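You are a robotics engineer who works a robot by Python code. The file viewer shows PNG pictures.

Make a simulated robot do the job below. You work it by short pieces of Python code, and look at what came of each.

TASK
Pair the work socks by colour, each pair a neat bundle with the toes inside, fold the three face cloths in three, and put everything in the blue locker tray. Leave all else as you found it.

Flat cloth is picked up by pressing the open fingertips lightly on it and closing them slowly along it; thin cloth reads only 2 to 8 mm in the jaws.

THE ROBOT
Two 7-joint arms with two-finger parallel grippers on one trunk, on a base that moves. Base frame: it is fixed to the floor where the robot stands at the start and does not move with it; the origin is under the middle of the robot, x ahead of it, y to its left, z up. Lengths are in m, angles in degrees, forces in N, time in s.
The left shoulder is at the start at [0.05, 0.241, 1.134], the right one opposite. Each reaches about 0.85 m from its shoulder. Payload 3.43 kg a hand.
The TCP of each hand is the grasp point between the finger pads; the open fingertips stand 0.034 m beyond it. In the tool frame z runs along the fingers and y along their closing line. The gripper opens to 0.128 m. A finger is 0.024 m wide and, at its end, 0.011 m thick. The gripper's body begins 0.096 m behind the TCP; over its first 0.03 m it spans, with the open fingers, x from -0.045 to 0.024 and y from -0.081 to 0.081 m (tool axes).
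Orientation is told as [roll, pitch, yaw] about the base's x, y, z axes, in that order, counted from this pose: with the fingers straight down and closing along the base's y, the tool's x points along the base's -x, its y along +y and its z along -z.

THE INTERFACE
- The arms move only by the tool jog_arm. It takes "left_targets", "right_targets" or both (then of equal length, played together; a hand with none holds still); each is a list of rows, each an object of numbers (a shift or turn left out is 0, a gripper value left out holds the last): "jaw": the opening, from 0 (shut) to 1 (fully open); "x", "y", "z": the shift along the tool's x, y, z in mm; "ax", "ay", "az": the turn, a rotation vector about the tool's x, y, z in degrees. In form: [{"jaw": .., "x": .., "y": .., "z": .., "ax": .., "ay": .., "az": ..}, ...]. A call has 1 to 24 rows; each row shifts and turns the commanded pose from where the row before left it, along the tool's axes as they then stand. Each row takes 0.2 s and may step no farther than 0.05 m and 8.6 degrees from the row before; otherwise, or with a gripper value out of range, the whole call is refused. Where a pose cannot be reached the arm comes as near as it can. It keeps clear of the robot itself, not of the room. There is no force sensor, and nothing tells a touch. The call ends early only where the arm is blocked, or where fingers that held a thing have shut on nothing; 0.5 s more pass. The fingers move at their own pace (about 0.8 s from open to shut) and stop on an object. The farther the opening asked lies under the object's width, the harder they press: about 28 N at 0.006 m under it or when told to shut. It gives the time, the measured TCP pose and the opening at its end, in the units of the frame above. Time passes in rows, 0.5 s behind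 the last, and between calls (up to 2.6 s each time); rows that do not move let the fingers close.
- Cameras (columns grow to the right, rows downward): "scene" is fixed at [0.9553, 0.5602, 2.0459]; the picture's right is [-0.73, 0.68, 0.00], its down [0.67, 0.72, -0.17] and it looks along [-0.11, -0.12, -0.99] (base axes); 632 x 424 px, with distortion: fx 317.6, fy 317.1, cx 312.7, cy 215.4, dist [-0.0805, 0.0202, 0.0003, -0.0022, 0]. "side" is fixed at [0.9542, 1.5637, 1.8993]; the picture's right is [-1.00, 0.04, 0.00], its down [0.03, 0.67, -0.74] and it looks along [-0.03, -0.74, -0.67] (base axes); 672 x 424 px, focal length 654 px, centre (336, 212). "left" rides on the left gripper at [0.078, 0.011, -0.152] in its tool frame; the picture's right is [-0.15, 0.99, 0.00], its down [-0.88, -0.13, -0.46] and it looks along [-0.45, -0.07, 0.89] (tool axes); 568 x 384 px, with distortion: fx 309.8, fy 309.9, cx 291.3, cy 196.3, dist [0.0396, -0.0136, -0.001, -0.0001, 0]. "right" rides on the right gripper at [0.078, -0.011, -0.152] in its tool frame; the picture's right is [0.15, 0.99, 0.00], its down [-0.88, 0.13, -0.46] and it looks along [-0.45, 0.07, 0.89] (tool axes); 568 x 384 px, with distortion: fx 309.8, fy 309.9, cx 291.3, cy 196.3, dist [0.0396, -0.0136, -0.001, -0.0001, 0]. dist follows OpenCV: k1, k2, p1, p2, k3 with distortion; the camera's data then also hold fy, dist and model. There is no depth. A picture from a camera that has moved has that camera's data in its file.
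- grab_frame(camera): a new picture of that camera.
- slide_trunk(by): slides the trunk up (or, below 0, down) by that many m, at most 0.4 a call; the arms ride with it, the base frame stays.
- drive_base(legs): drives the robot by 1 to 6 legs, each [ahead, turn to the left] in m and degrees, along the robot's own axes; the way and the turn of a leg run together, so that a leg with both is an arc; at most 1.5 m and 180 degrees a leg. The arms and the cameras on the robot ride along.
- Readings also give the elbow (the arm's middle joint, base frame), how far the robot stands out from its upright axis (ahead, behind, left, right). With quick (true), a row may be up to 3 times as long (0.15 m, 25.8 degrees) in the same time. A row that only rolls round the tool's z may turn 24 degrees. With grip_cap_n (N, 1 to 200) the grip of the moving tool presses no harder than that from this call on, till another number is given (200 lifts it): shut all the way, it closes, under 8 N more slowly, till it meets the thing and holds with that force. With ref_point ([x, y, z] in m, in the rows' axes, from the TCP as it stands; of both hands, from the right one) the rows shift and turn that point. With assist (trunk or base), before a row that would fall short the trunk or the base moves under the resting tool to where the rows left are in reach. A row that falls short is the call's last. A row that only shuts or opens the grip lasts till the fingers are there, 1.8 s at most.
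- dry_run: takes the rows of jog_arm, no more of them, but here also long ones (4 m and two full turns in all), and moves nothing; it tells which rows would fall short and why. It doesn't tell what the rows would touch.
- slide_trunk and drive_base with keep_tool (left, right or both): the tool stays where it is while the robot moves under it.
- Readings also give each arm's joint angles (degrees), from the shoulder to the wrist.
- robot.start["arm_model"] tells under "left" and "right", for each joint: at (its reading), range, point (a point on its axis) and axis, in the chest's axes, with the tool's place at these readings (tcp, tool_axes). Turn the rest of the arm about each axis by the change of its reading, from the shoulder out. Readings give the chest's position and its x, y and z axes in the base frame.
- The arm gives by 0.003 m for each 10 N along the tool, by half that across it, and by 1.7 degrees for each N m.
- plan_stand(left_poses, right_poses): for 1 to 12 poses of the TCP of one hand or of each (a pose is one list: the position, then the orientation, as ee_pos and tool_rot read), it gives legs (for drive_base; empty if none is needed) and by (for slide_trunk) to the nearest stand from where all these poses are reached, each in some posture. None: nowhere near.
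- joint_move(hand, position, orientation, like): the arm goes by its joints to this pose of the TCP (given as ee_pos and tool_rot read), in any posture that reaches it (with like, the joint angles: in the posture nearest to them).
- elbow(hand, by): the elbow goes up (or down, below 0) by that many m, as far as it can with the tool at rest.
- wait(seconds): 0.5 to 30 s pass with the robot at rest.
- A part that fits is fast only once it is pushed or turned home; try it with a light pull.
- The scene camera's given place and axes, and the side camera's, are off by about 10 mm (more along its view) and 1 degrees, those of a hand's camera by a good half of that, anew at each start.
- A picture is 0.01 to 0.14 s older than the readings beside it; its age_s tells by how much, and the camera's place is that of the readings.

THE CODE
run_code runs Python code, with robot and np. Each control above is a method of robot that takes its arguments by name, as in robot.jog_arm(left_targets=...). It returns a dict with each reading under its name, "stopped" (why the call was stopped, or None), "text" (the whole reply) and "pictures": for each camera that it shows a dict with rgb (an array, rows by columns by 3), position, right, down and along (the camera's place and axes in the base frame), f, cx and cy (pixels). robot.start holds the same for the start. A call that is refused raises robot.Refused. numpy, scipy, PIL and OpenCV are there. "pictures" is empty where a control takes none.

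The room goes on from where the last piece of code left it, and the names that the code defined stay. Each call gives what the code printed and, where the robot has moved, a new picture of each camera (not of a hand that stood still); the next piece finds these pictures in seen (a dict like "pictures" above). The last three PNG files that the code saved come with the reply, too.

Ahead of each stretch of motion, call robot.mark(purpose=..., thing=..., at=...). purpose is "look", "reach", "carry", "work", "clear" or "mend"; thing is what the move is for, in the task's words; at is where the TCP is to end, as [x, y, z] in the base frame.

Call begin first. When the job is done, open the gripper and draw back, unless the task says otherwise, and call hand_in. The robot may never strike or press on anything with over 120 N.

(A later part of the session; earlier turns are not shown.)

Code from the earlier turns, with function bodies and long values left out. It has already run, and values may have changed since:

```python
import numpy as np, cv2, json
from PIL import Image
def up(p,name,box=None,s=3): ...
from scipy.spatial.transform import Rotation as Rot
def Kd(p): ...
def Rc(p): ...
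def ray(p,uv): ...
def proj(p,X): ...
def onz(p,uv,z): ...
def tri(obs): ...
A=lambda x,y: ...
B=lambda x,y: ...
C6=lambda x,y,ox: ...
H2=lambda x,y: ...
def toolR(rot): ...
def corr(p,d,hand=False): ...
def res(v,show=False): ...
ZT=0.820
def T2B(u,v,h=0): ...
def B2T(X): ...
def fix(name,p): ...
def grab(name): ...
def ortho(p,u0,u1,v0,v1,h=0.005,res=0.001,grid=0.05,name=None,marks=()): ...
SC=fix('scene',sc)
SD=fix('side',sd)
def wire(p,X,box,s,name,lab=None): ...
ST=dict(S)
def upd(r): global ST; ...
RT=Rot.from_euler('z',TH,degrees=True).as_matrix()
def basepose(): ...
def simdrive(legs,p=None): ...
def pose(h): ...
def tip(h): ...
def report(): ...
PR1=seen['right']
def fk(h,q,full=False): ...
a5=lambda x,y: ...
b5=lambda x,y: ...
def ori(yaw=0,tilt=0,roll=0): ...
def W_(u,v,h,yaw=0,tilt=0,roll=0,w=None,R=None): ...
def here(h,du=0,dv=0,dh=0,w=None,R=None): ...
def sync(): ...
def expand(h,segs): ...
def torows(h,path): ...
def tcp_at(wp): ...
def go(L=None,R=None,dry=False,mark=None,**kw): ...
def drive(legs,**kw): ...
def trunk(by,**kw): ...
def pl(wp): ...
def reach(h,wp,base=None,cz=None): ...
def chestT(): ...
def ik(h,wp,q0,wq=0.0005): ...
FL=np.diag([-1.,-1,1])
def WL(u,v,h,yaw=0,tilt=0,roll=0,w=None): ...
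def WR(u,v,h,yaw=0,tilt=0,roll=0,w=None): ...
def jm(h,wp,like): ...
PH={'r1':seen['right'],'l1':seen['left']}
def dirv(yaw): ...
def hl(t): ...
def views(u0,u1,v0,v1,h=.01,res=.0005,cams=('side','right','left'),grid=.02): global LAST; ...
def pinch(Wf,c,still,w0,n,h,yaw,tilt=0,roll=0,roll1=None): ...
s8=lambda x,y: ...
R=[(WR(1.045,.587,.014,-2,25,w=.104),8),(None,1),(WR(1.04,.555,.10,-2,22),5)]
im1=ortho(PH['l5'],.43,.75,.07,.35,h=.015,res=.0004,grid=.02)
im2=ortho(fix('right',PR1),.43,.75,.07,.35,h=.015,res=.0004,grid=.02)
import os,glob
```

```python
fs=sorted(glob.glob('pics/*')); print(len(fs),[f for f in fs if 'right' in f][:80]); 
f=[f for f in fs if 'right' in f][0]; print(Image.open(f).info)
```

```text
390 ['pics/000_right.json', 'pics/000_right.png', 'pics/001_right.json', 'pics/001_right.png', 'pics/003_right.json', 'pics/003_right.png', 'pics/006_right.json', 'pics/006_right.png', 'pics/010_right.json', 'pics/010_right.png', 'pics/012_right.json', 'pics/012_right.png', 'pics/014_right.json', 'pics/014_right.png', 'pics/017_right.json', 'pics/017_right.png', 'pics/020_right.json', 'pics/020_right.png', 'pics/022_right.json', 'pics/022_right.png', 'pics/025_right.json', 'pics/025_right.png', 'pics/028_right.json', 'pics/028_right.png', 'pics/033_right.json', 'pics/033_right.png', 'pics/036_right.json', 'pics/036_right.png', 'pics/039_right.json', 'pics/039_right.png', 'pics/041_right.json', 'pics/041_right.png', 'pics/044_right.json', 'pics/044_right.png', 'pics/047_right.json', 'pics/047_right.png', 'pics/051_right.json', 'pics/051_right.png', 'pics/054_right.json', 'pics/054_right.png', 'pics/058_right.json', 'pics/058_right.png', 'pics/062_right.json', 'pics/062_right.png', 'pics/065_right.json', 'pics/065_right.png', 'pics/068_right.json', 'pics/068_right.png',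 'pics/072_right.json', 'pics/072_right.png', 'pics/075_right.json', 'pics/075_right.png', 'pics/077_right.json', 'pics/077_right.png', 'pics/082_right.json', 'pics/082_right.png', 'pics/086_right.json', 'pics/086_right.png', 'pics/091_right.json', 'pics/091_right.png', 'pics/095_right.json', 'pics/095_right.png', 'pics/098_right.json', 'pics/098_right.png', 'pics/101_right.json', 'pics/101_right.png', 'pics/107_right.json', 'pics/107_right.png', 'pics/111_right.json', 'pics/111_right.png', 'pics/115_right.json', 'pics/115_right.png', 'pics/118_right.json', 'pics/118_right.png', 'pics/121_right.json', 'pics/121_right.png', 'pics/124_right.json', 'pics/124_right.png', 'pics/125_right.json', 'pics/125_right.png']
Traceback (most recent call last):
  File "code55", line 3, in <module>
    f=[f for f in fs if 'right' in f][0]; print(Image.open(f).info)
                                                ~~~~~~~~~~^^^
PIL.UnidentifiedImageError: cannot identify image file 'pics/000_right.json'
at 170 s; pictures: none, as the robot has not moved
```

```python
def load(n,cam):
    j=json.load(open(f'pics/{n:03d}_{cam}.json')); p={k:(np.array(v) if isinstance(v,list) else v) for k,v in j.items()}
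    p['rgb']=np.array(Image.open(f'pics/{n:03d}_{cam}.png').convert('RGB')); return fix(cam,p)
print(json.load(open('pics/062_right.json')))
for n in (41,44,47,51,54,58,62,65,68,72,75,77,82,86): print(n,B2T(load(n,'right')['position']))
ims=[]
for n in (44,58,62,82):
    p=load(n,'right'); q=proj(p,[T2B(.56,.19,.03)])[0]; b=(int(q[0]-110),int(q[1]-125),int(q[0]+110),int(q[1]+125))
    ims.append(np.array(Image.fromarray(p['rgb']).crop(b).resize((660,750),Image.LANCZOS))); print(n,b)
Image.fromarray(np.vstack([np.hstack(ims[:2]),np.hstack(ims[2:])])).save('a.png')
```

```text
{'position': [0.9074, 0.2932, 1.1067], 'right': [0.9816, 0.1906, 0.0045], 'down': [0.1676, -0.8744, 0.4553], 'along': [0.0907, -0.4462, -0.8903], 'f': 309.8, 'cx': 291.3, 'cy': 196.3, 'fy': 309.9, 'dist': [0.0396, -0.0136, -0.001, -0.0001, 0], 'model': 'radial', 'age_s': 0.039}
41 [0.4154 0.3056 0.245 ]
44 [0.4154 0.3056 0.245 ]
47 [0.4154 0.3056 0.245 ]
51 [0.4121 0.3278 0.1927]
54 [0.207  0.3483 0.2237]
58 [0.3992 0.2735 0.2783]
62 [0.4782 0.1932 0.2889]
65 [0.4779 0.1936 0.2889]
68 [0.4785 0.1938 0.2887]
72 [0.349  0.2    0.1924]
75 [0.205  0.2407 0.2169]
77 [0.205  0.2407 0.2169]
82 [0.4136 0.3475 0.298 ]
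86 [0.4129 0.348  0.2983]
44 (413, 49, 633, 299)
58 (379, 17, 599, 267)
62 (290, -89, 510, 160)
82 (163, 133, 383, 383)
at 170 s; pictures: a.png
```

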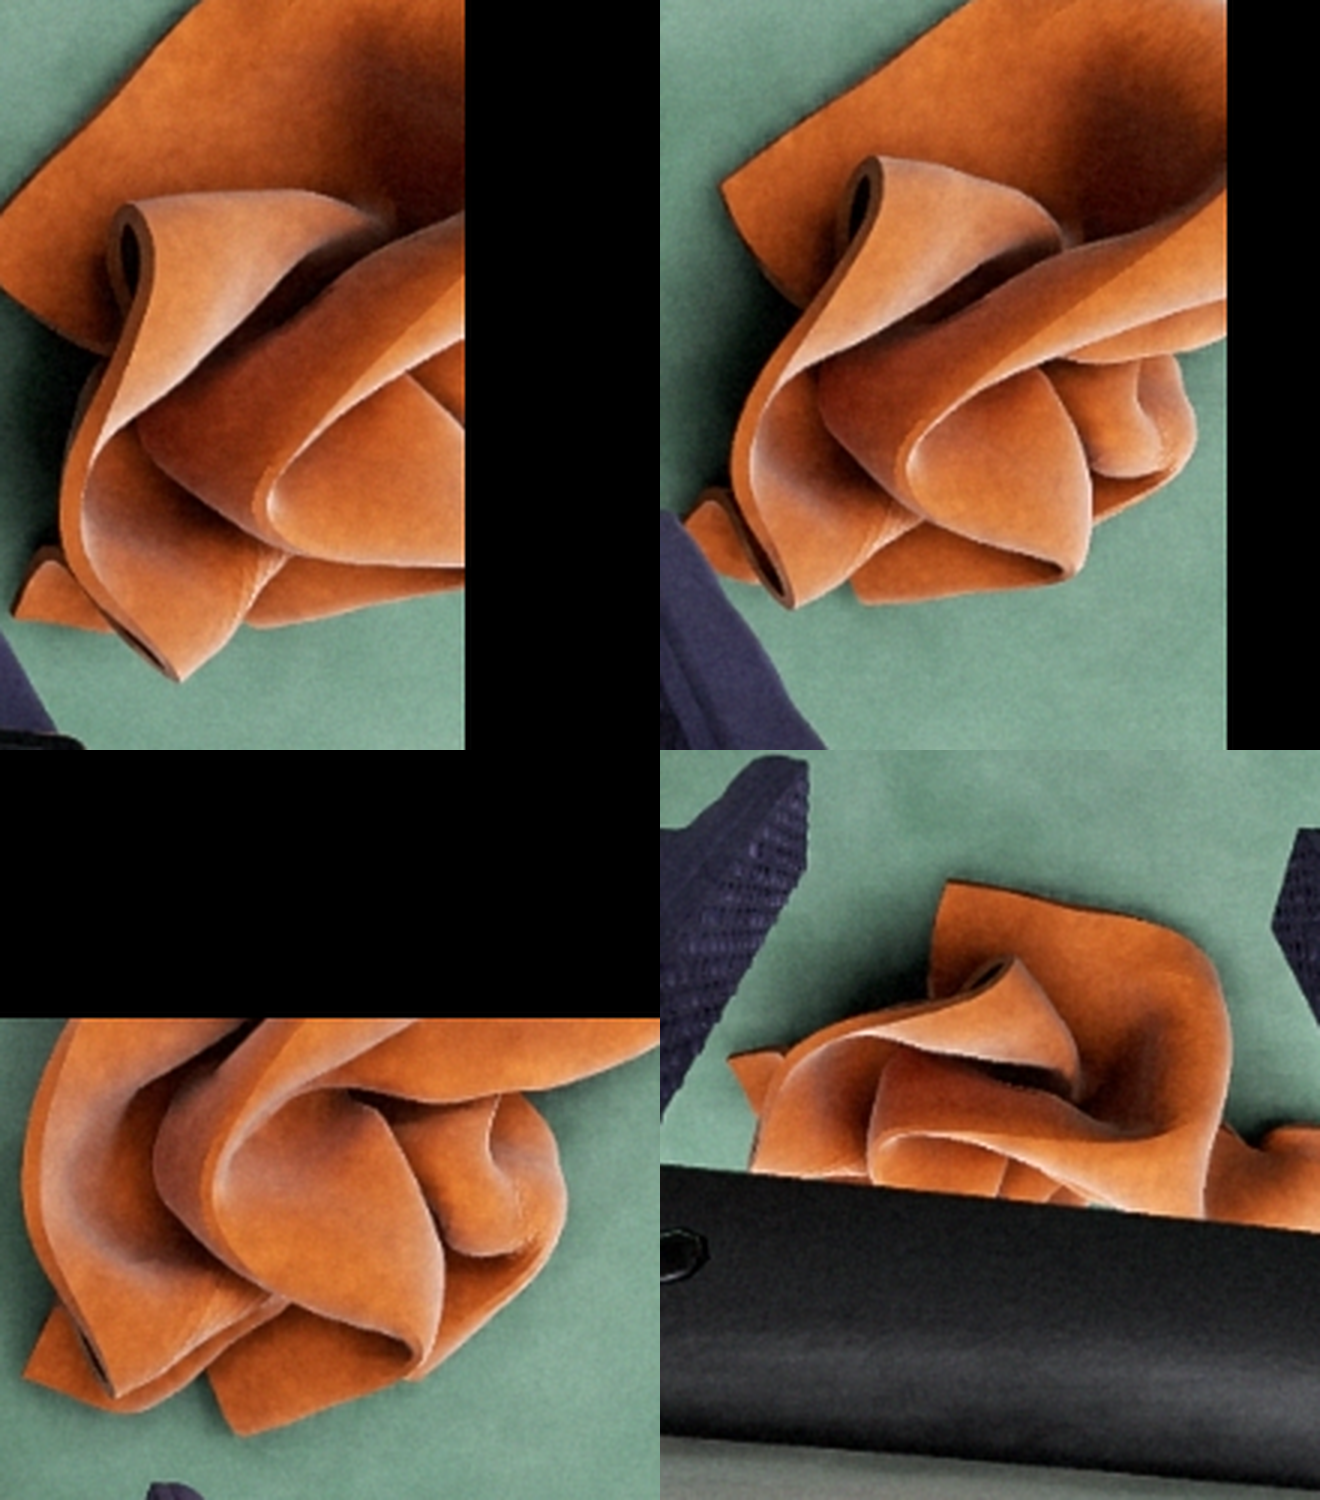

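```python
p44,p58,p62,p82=[load(n,'right') for n in (44,58,62,82)]
k44=lambda x,y:(413+x/3-.5,49+y/3-.5); k58=lambda x,y:(379+(x-660)/3-.5,17+y/3-.5); k62=lambda x,y:(290+x/3-.5,-89+(y-750)/3-.5); k82=lambda x,y:(163+(x-660)/3-.5,133+(y-750)/3-.5)
s12=lambda x,y:(235+x/12-.5,150+y/12-.5)
L5=PH['l5']
for nm,ob in {'C1':[(p58,k58(722,187)),(p82,k82(948,882)),(SD,s12(1112,622)),(L5,(356,86))],
 'loop3 top':[(p44,k44(133,204)),(p58,k58(878,157)),(p82,k82(1015,958)),(L5,(335,107))],
 'loop2':[(p44,k44(180,680)),(p58,k58(793,607)),(p62,k62(117,1397)),(SD,s12(895,158))],
 'C4':[(p44,k44(12,614)),(p62,k62(25,1375)),(p82,k82(728,1058))],
 'C5':[(p58,k58(862,602)),(p62,k62(242,1436))],
 'top corner':[(p58,k58(1075,575)),(p62,k62(425,1375)),(SD,s12(530,258))],
 'C2':[(L5,(169,169)),(SC,A(662,803))]}.items():
    X,e=tri(ob); print(nm,B2T(X),e)
ortho(p58,.44,.60,.17,.31,h=.006,res=.0002,grid=.01,name='a.png')
```

```text
C1 [0.4866 0.237  0.0048] [array([-2.3,  2.8]), array([ 0.3, -0. ]), array([-0.5,  0. ]), array([0.1, 2.4])]
loop3 top [0.5127 0.2467 0.0371] [array([-1.8,  1.5]), array([-2. ,  2.6]), array([1.3, 0.6]), array([-0.6,  2.3])]
loop2 [0.5059 0.1332 0.0545] [array([-1.7, -0.1]), array([-0.3,  0.6]), array([-0.4, -2. ]), array([-0.7, -0.3])]
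C4 [0.4834 0.1267 0.007 ] [array([-0.6,  1. ]), array([-0.6,  0.2]), array([1.5, 0.1])]
C5 [0.5508 0.1061 0.0081] [array([-0.1,  0.1]), array([ 0.1, -0.1])]
top corner [0.5859 0.1349 0.0462] [array([-2. ,  1.8]), array([-0.3, -3.5]), array([-0.7, -0.3])]
C2 [0.6913 0.2874 0.014 ] [array([-1.3, -0.6]), array([ 0.4, -0.1])]
at 170 s; pictures: a.png
```

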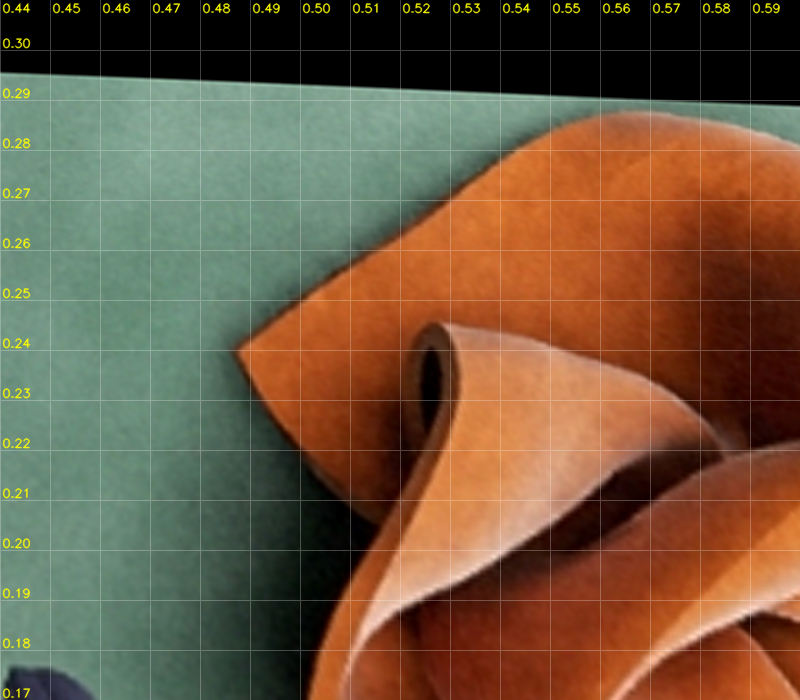

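```python
d=dirv(35); E=np.array([.496,.225]); c=E+d*.012; yw=-145
L=[(WL(*(c-d*.04),.05,yw,w=.03),17,[(.46,.24,.15)]),(WL(*(c-d*.032),.012,yw),3),(WL(*c,.009,yw),3),(WL(*c,.0005,yw),1)]
R=[(WR(.80,.22,.15,70,0,w=.034),18,[(.98,.45,.17)])]
r=go(L,R,dry=True)
if 'every row' in r['text']:
    go(L,R,mark=('reach','orange face cloth, first corner'))
    up(grab('side'),'a.png',(235,130,375,245),9)
```

```text
rows 24 max step 23 mm 8.5 deg
every row is in reach
rows 24 max step 23 mm 8.5 deg
  left tip [0.5069 0.2321 0.0044] err mm [0.7 0.1 3.9] deg 0.5 w 0.0301
  right tip [0.8    0.2208 0.151 ] err mm [-0.   0.8  1. ] deg 0.1 w 0.0339
at 176 s; pictures: scene, right, left, side, a.png
```

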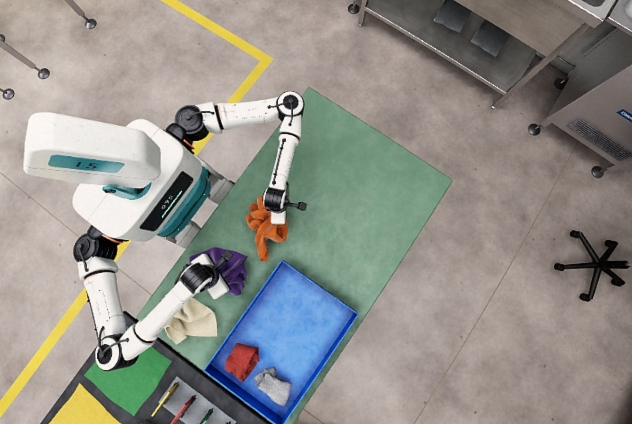

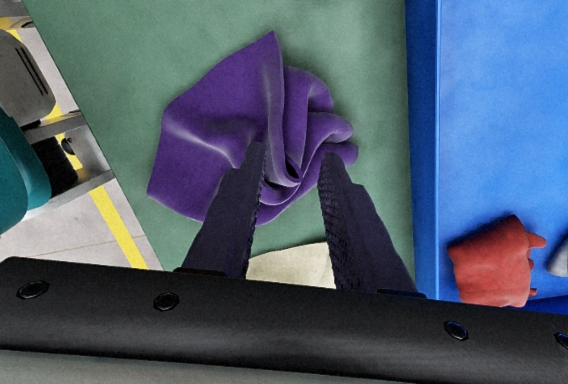

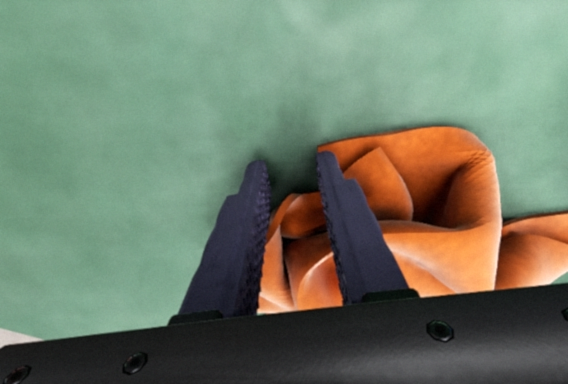

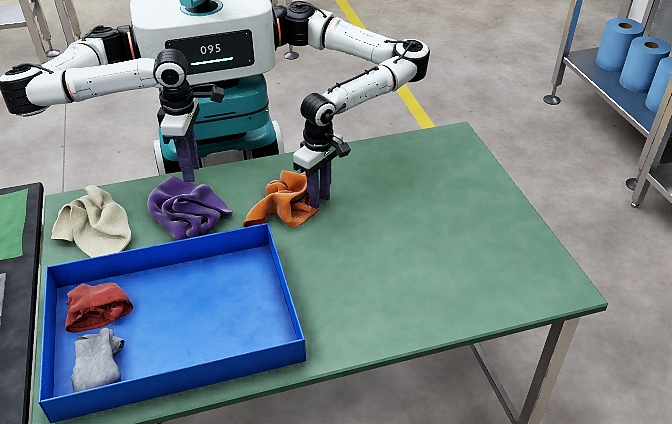

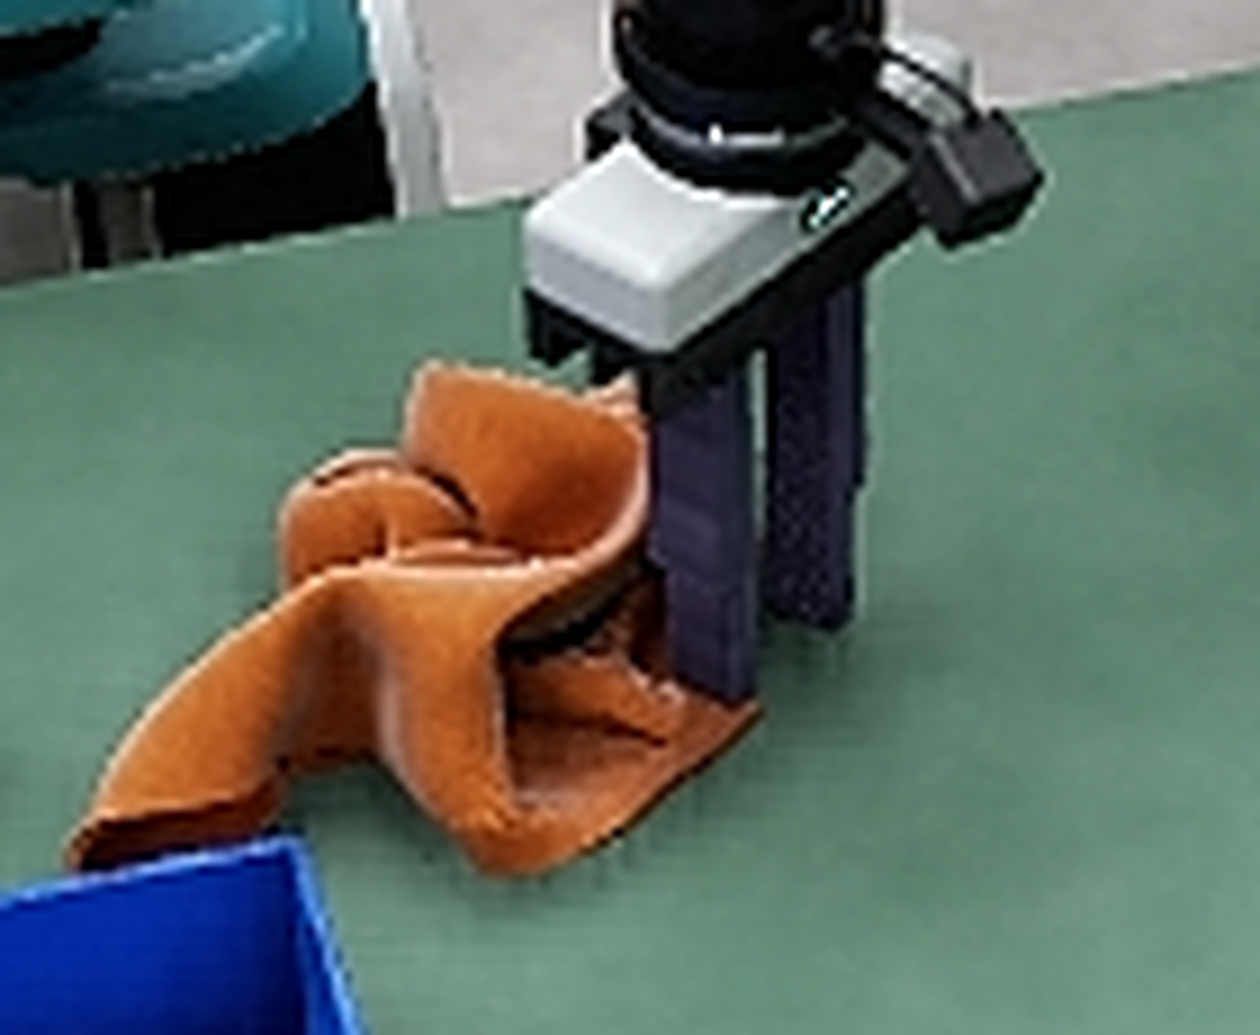

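```python
PL=fix('left',seen['left']); PS=fix('side',seen['side'])
up(PL,'a.png',(230,100,520,320),5)
s9=lambda x,y:(235+x/9-.5,130+y/9-.5)
for a,b in [((317,146),s9(762,707)),((379,146),s9(665,742))]:
    X,e=tri([(PL,a),(PS,b)]); print(B2T(X),e)
ortho(PL,.46,.66,.17,.33,h=.005,res=.0002,grid=.01,name='b.png')
```

```text
[0.5117 0.2548 0.0044] [array([-0.9, -1.6]), array([-0.4, -0.2])]
[0.5425 0.2726 0.0142] [array([-0.3, -0.5]), array([-0.1, -0.1])]
at 176 s; pictures: a.png, b.png
```

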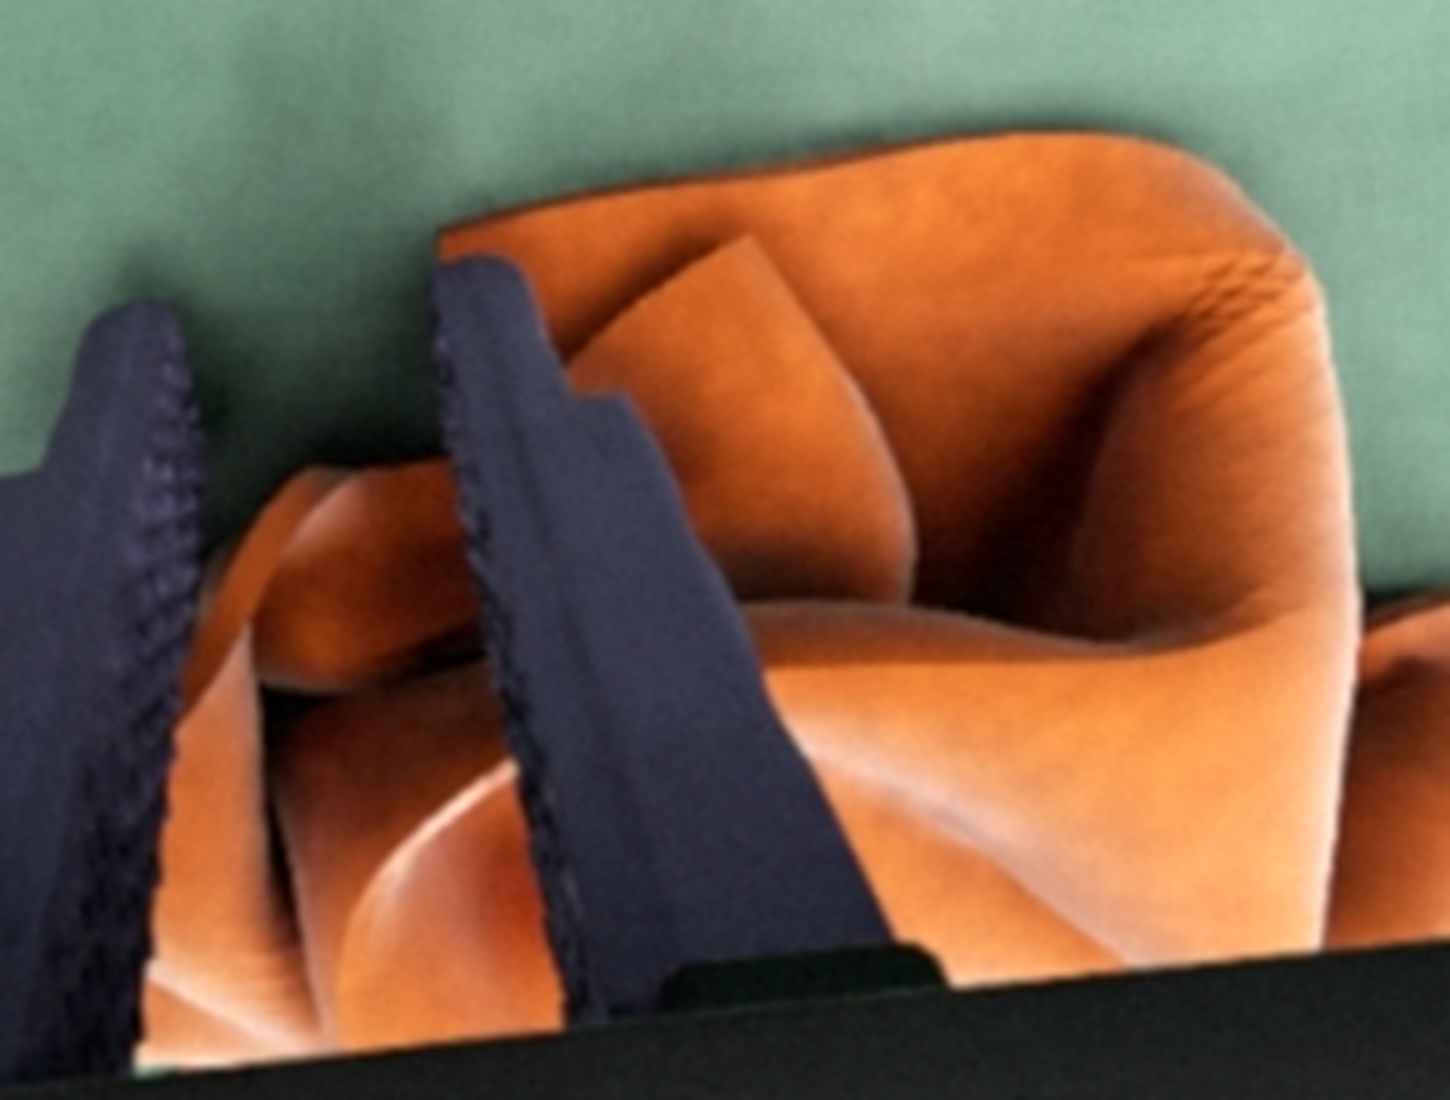

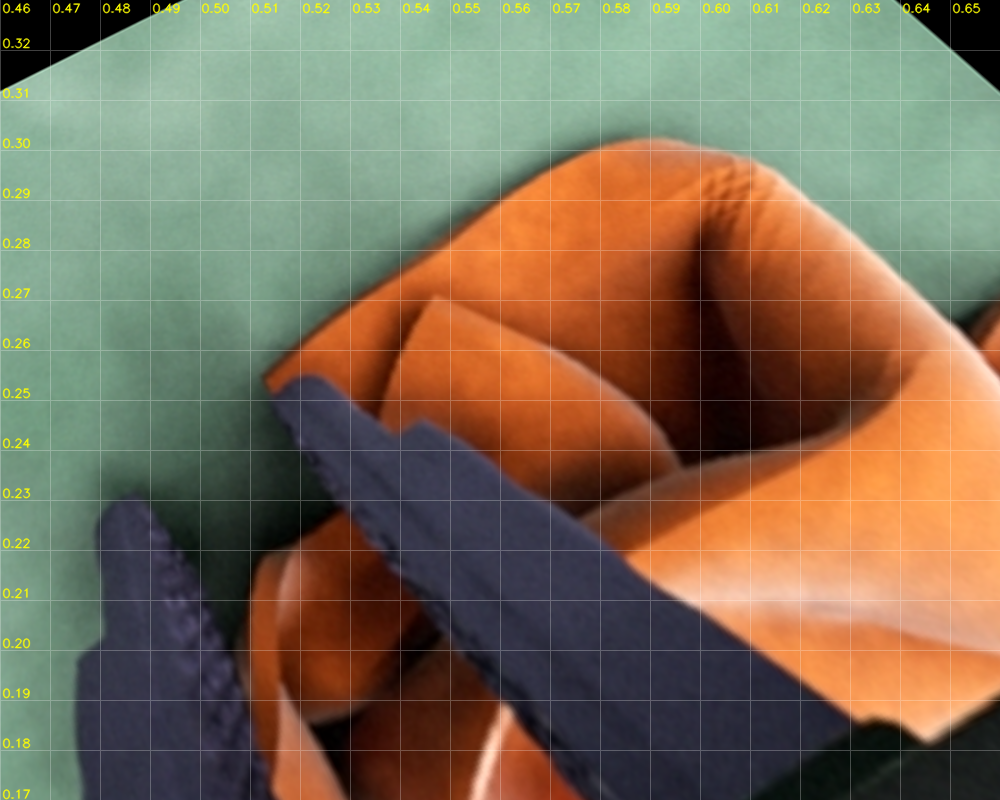

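```python
c=np.array([.512,.255])+d*.024+dirv(-55)*.003
L=[(WL(.503,.236,.05,yw),3),(WL(*c,.045,yw,w=.054),3),(WL(*c,.0005,yw),4)]
go(L,None,mark=('mend','orange face cloth, first corner'))
up(grab('left'),'a.png',(200,80,490,300),5)
```

```text
rows 10 max step 17 mm 0.0 deg
  left tip [0.5339 0.2665 0.0041] err mm [0.4 0.3 3.6] deg 0.2 w 0.0538
at 178 s; pictures: scene, left, side, a.png
```

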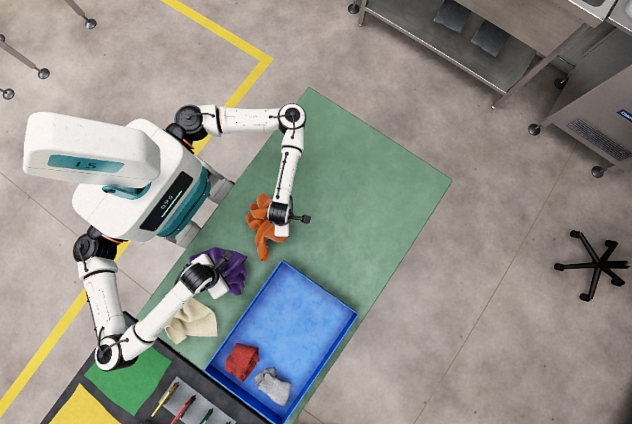

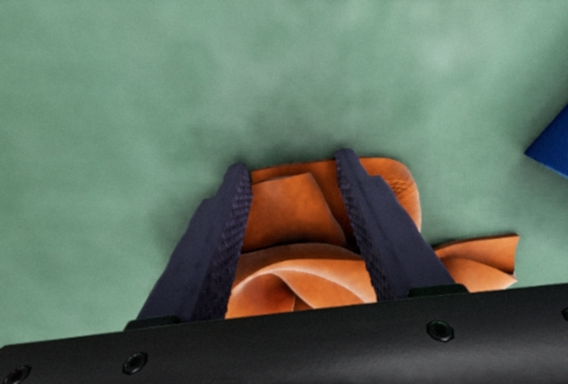

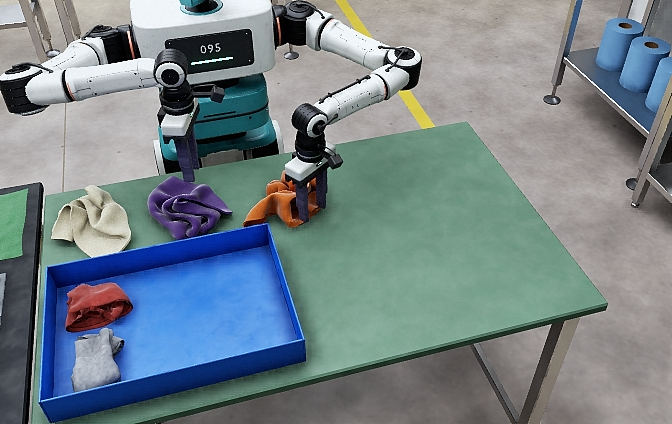

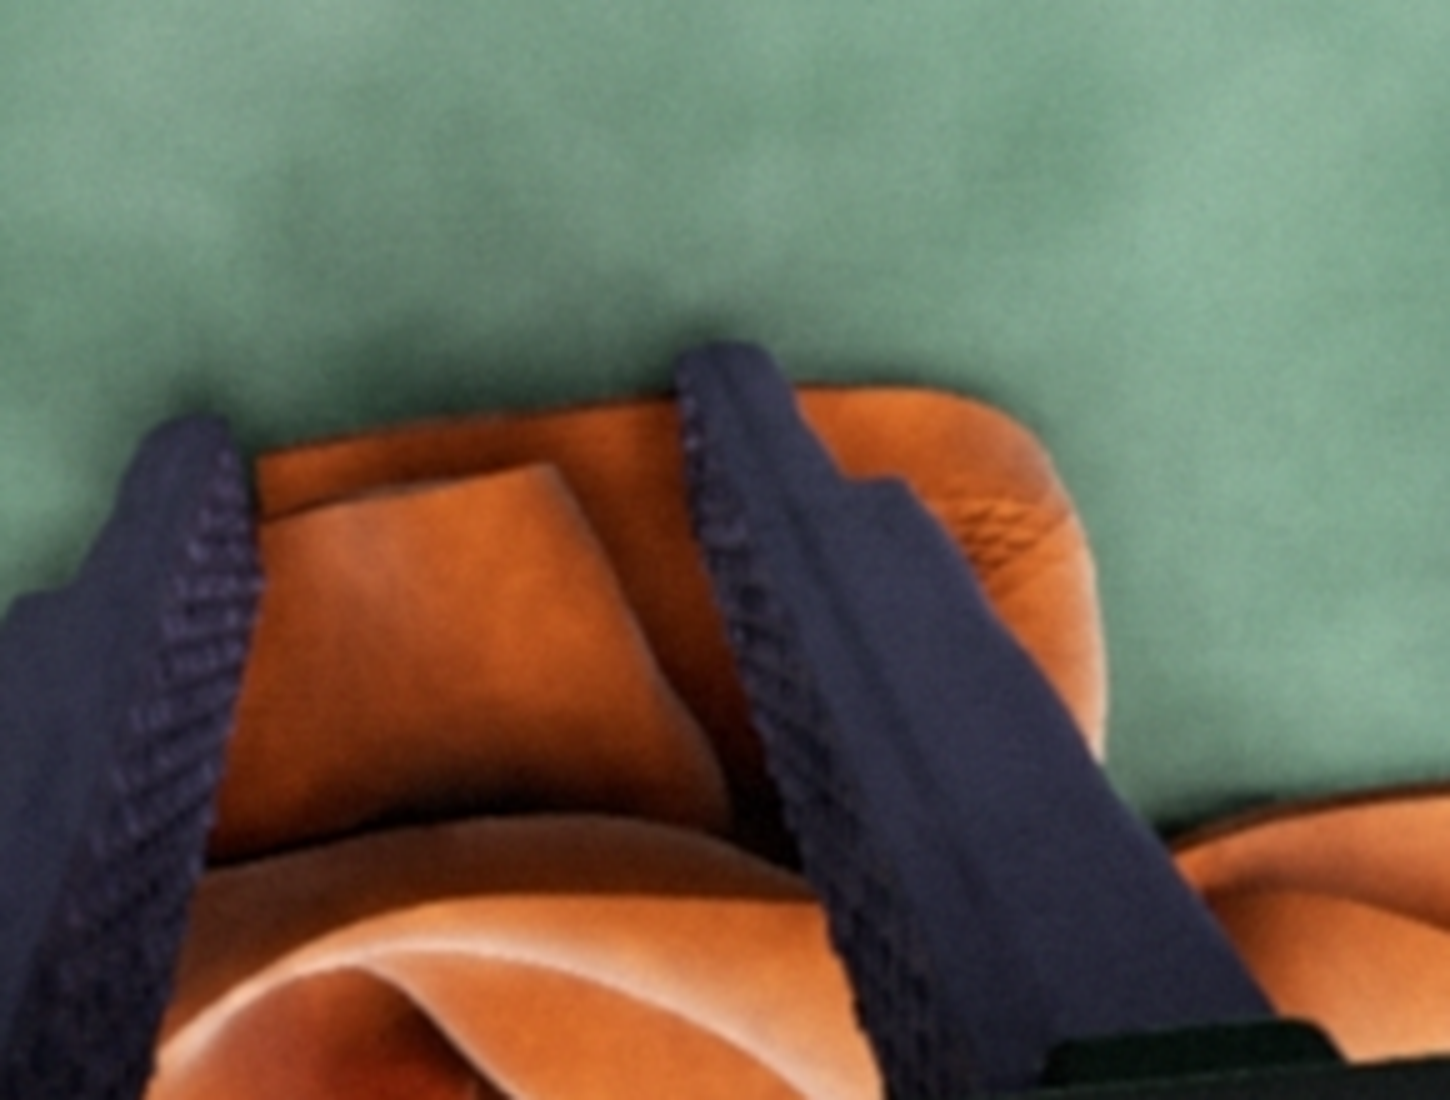

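```python
def lean(R,dirdeg,ang):
    "lean the fingers by ang toward the table direction dirdeg"
    dd=RT@np.r_[dirv(dirdeg),0]; ax=np.cross([0,0,-1.],dd); return Rot.from_rotvec(ax*np.radians(ang)).as_matrix()@R
def WL2(u,v,h,yaw,dr=90,ang=0,w=None): return W_(u,v,h,w=w,R=lean(ori(yaw),dr,ang))
def WR2(u,v,h,yaw,dr=90,ang=0,w=None): return W_(u,v,h,w=w,R=lean(ori(yaw)@FL,dr,ang))
go(pinch(WL,c,0,.054,8,.0005,yw),None,mark=('reach','orange face cloth, first corner'))
if ST['left_grip_width']>.002:
    L=[(WL2(.50,.36,.40,-110,80,35),16,[(.52,.28,.2)])]
    r=go(L,None,dry=True)
    if 'every row' in r['text']: go(L,None,mark=('work','orange face cloth, lifted to unfurl'))
up(grab('side'),'a.png',(230,20,430,260),5)
```

```text
rows 10 max step 0 mm 0.0 deg
  left tip [0.5344 0.2672 0.0044] err mm [0.9 0.8 3.9] deg 0.3 w 0.0083
rows 16 max step 26 mm 3.1 deg
every row is in reach
rows 16 max step 26 mm 3.1 deg
  left tip [0.4996 0.3601 0.4004] err mm [-0.4  0.   0.3] deg 0.3 w 0.007
at 192 s; pictures: scene, left, side, a.png
```

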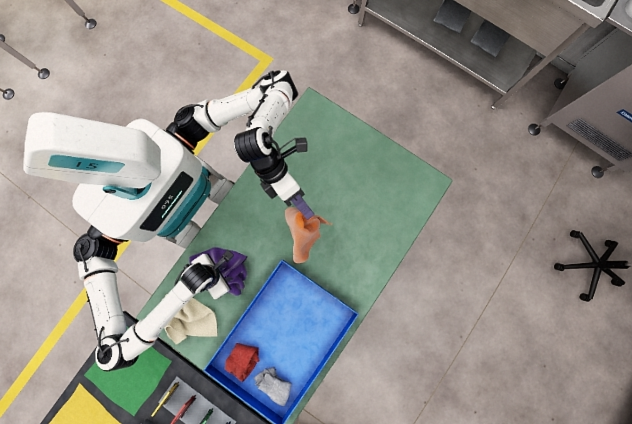

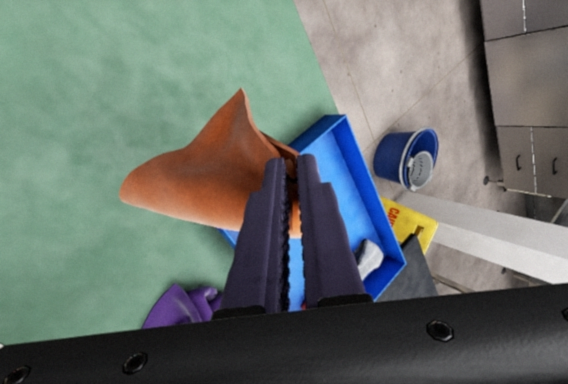

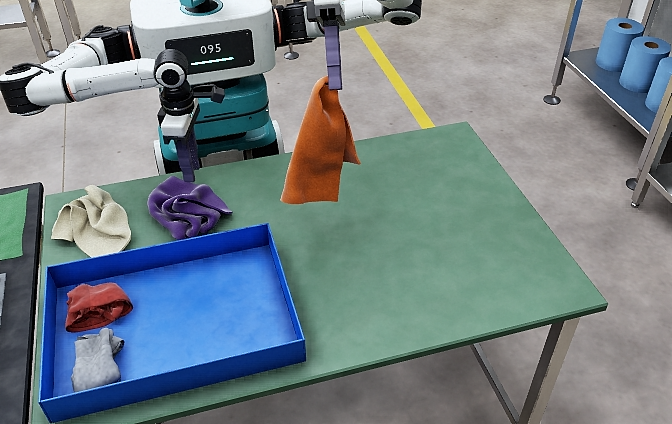

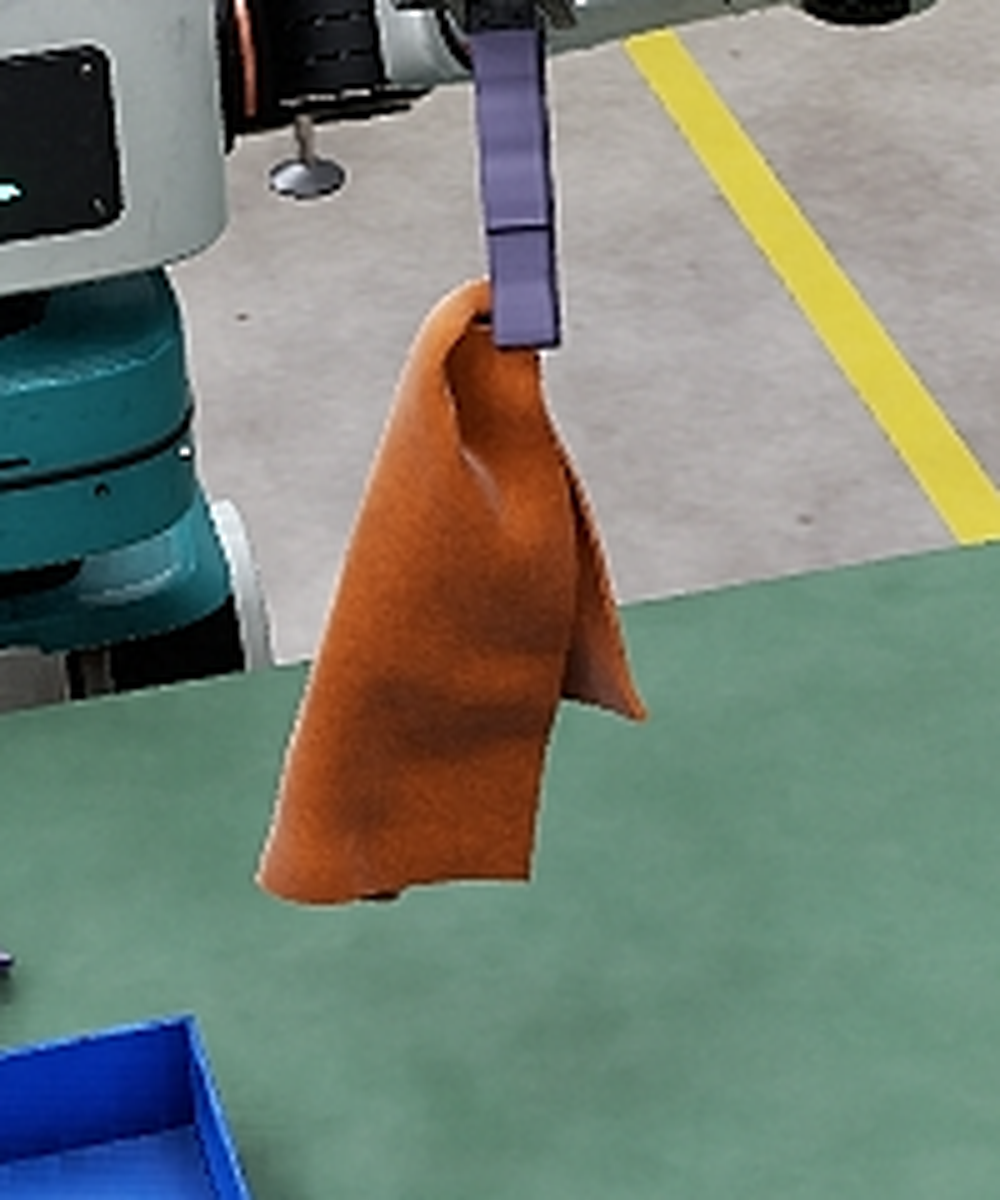

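```python
PL=fix('left',seen['left']); PS=fix('side',seen['side']); PC=fix('scene',seen['scene'])
up(PC,'a.png',(270,180,350,280),12)
up(PL,'b.png',(100,70,340,260),5)
s5=lambda x,y:(230+x/5-.5,20+y/5-.5)
X,e=tri([(PL,(241,88)),(PS,s5(645,717))]); print('C4',B2T(X),e,(proj(PC,X)+.5-[270,180])*12)
for nm,q in(('C2',(530,880)),('fold',(258,880)),('C5',(385,895))):
    for h in(.1,.12,.14,.16,.18):
        X=onz(PS,[s5(*q)],ZT+h)[0]; print(nm,B2T(X),((proj(PC,X)+.5-[270,180])*12).round(0),((proj(PL,X)+.5-[100,70])*5).round(0))
report()
```

```text
C4 [0.4651 0.42   0.2563] [array([0.3, 1.3]), array([0.6, 0. ])] [[734.476 536.683]]
C2 [0.4896 0.3289 0.1   ] [[414. 495.]] [[261. 393.]]
C2 [0.496  0.3515 0.12  ] [[461. 546.]] [[363. 371.]]
C2 [0.5023 0.3741 0.14  ] [[511. 600.]] [[468. 348.]]
C2 [0.5087 0.3966 0.16  ] [[563. 657.]] [[575. 324.]]
C2 [0.5151 0.4192 0.18  ] [[616. 715.]] [[684. 300.]]
fold [0.6096 0.2945 0.1   ] [[ 88. 755.]] [[428. 784.]]
fold [0.6135 0.3178 0.12  ] [[136. 807.]] [[518. 761.]]
fold [0.6174 0.3411 0.14  ] [[186. 861.]] [[611. 738.]]
fold [0.6213 0.3644 0.16  ] [[239. 918.]] [[706. 713.]]
fold [0.6252 0.3877 0.18  ] [[294. 976.]] [[803. 688.]]
C5 [0.5561 0.3208 0.1   ] [[263. 659.]] [[390. 597.]]
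C5 [0.5611 0.3436 0.12  ] [[312. 711.]] [[484. 575.]]
C5 [0.5661 0.3663 0.14  ] [[362. 765.]] [[580. 552.]]
C5 [0.5711 0.3891 0.16  ] [[414. 822.]] [[679. 528.]]
C5 [0.5761 0.4118 0.18  ] [[468. 880.]] [[781. 503.]]
t 191.1 base [ 0.702 -0.159 90.478] chest z 1.1334 out [0.54, 0.28, 0.51, 0.45]
left tip [0.4996 0.3601 0.4004] z [ 0.1   0.57 -0.82] y [0.31 0.76 0.57] w 0.007 q [118.1, 42.0, -67.8, 94.3, 90.1, -103.5, -56.5] elb [0.27 0.1  0.43]
right tip [0.7994 0.2214 0.1503] z [ 0. -0. -1.] y [ 0.34  0.94 -0.  ] w 0.0339 q [103.9, 32.3, -85.6, 111.4, -74.4, 96.7, 11.0] elb [1.09 0.16 0.38]
at 192 s; pictures: a.png, b.png
```

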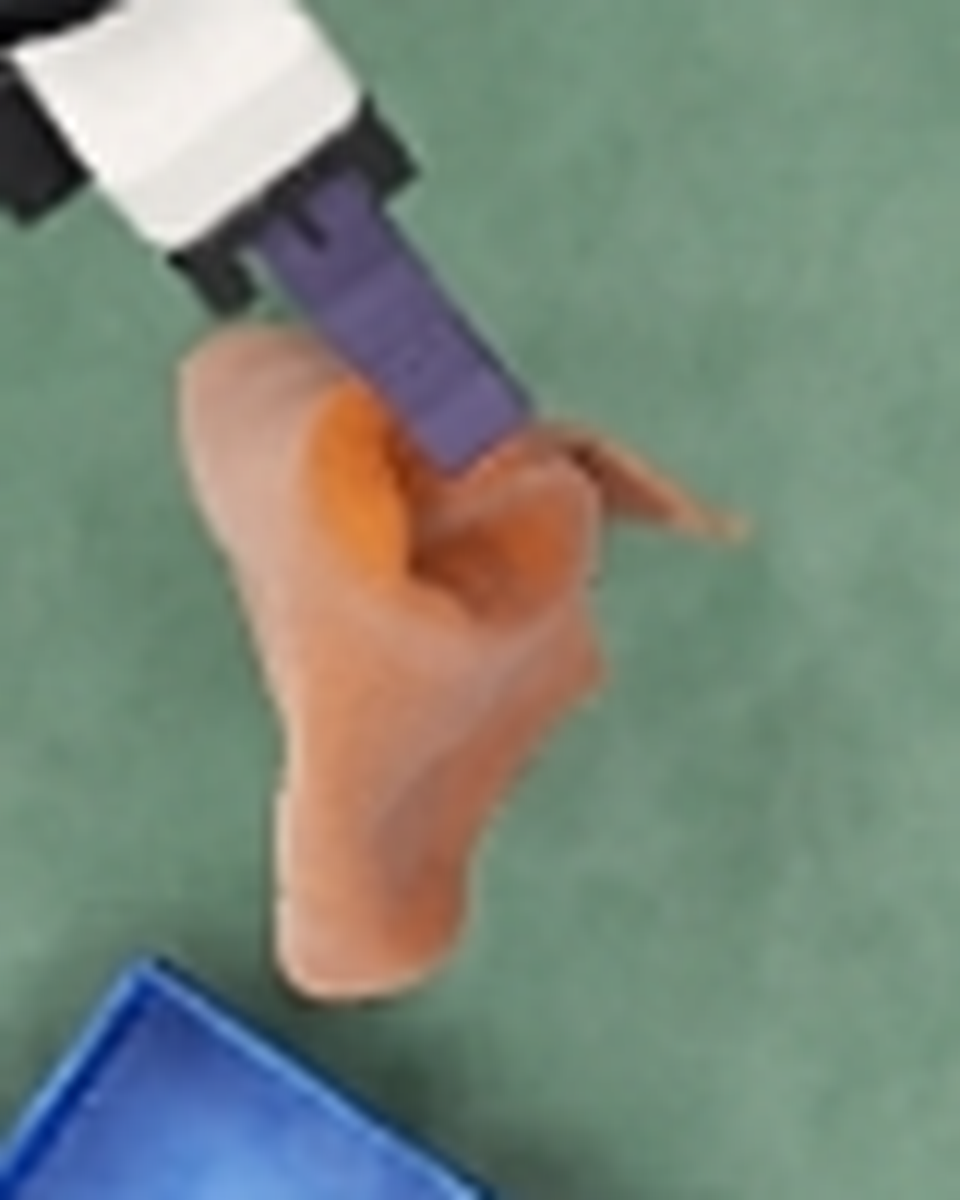

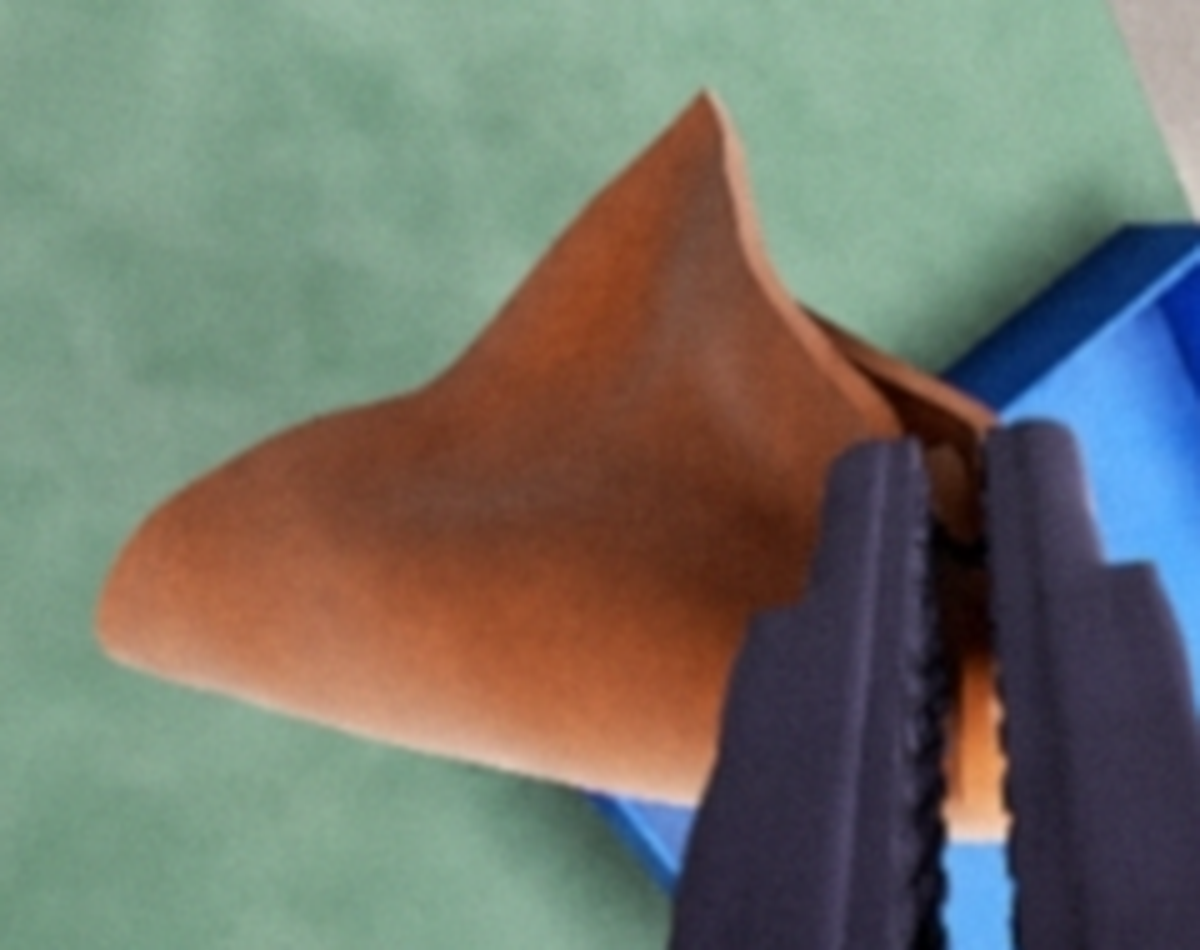

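```python
robot.mark(purpose='work',thing='orange face cloth, spread out',at=list(T2B(.39,.28,.43)))
drive([[0,13]])
L=[(WL2(.35,.385,.335,-115,95,28),6),(WL2(.59,.155,.02,-115,120,0),20,[(.45,.29,.17)])]
R=[(WR(.84,.24,.15,80),8)]
r=go(L,R,dry=True)
if 'every row' in r['text']:
    go(L,R,mark=('work','orange face cloth, spread out'))
    up(grab('side'),'a.png',(230,120,450,300),6)
```

```text
[]
t 194.3 base [  0.701  -0.162 103.378] chest z 1.1334 out [0.54, 0.28, 0.51, 0.45]
left tip [0.3886 0.3016 0.3995] z [-0.03  0.58 -0.82] y [0.13 0.81 0.57] w 0.007 q [118.0, 42.1, -67.8, 94.6, 90.0, -103.3, -56.4] elb [ 0.22 -0.01  0.43]
right tip [0.7112 0.2332 0.1505] z [ 0. -0. -1.] y [ 0.12  0.99 -0.  ] w 0.0339 q [104.0, 32.3, -85.5, 111.5, -74.4, 96.7, 11.0] elb [1.01 0.24 0.38]
rows 26 max step 22 mm 3.3 deg
every row is in reach
rows 26 max step 22 mm 3.3 deg
  left tip [0.4283 0.3106 0.216 ] err mm [-0.1  0.3 -0.5] deg 0.1 w 0.0067
  right tip [0.8398 0.2401 0.1496] err mm [-0.2 -0.  -0.4] deg 0.2 w 0.0339
  left tip [0.5904 0.1549 0.0212] err mm [ 0.4 -0.3  1.2] deg 0.4 w 0.0067
  right tip [0.8399 0.2399 0.1495] err mm [-0.1 -0.1 -0.5] deg 0.2 w 0.0339
at 202 s; pictures: scene, right, left, side, a.png
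```

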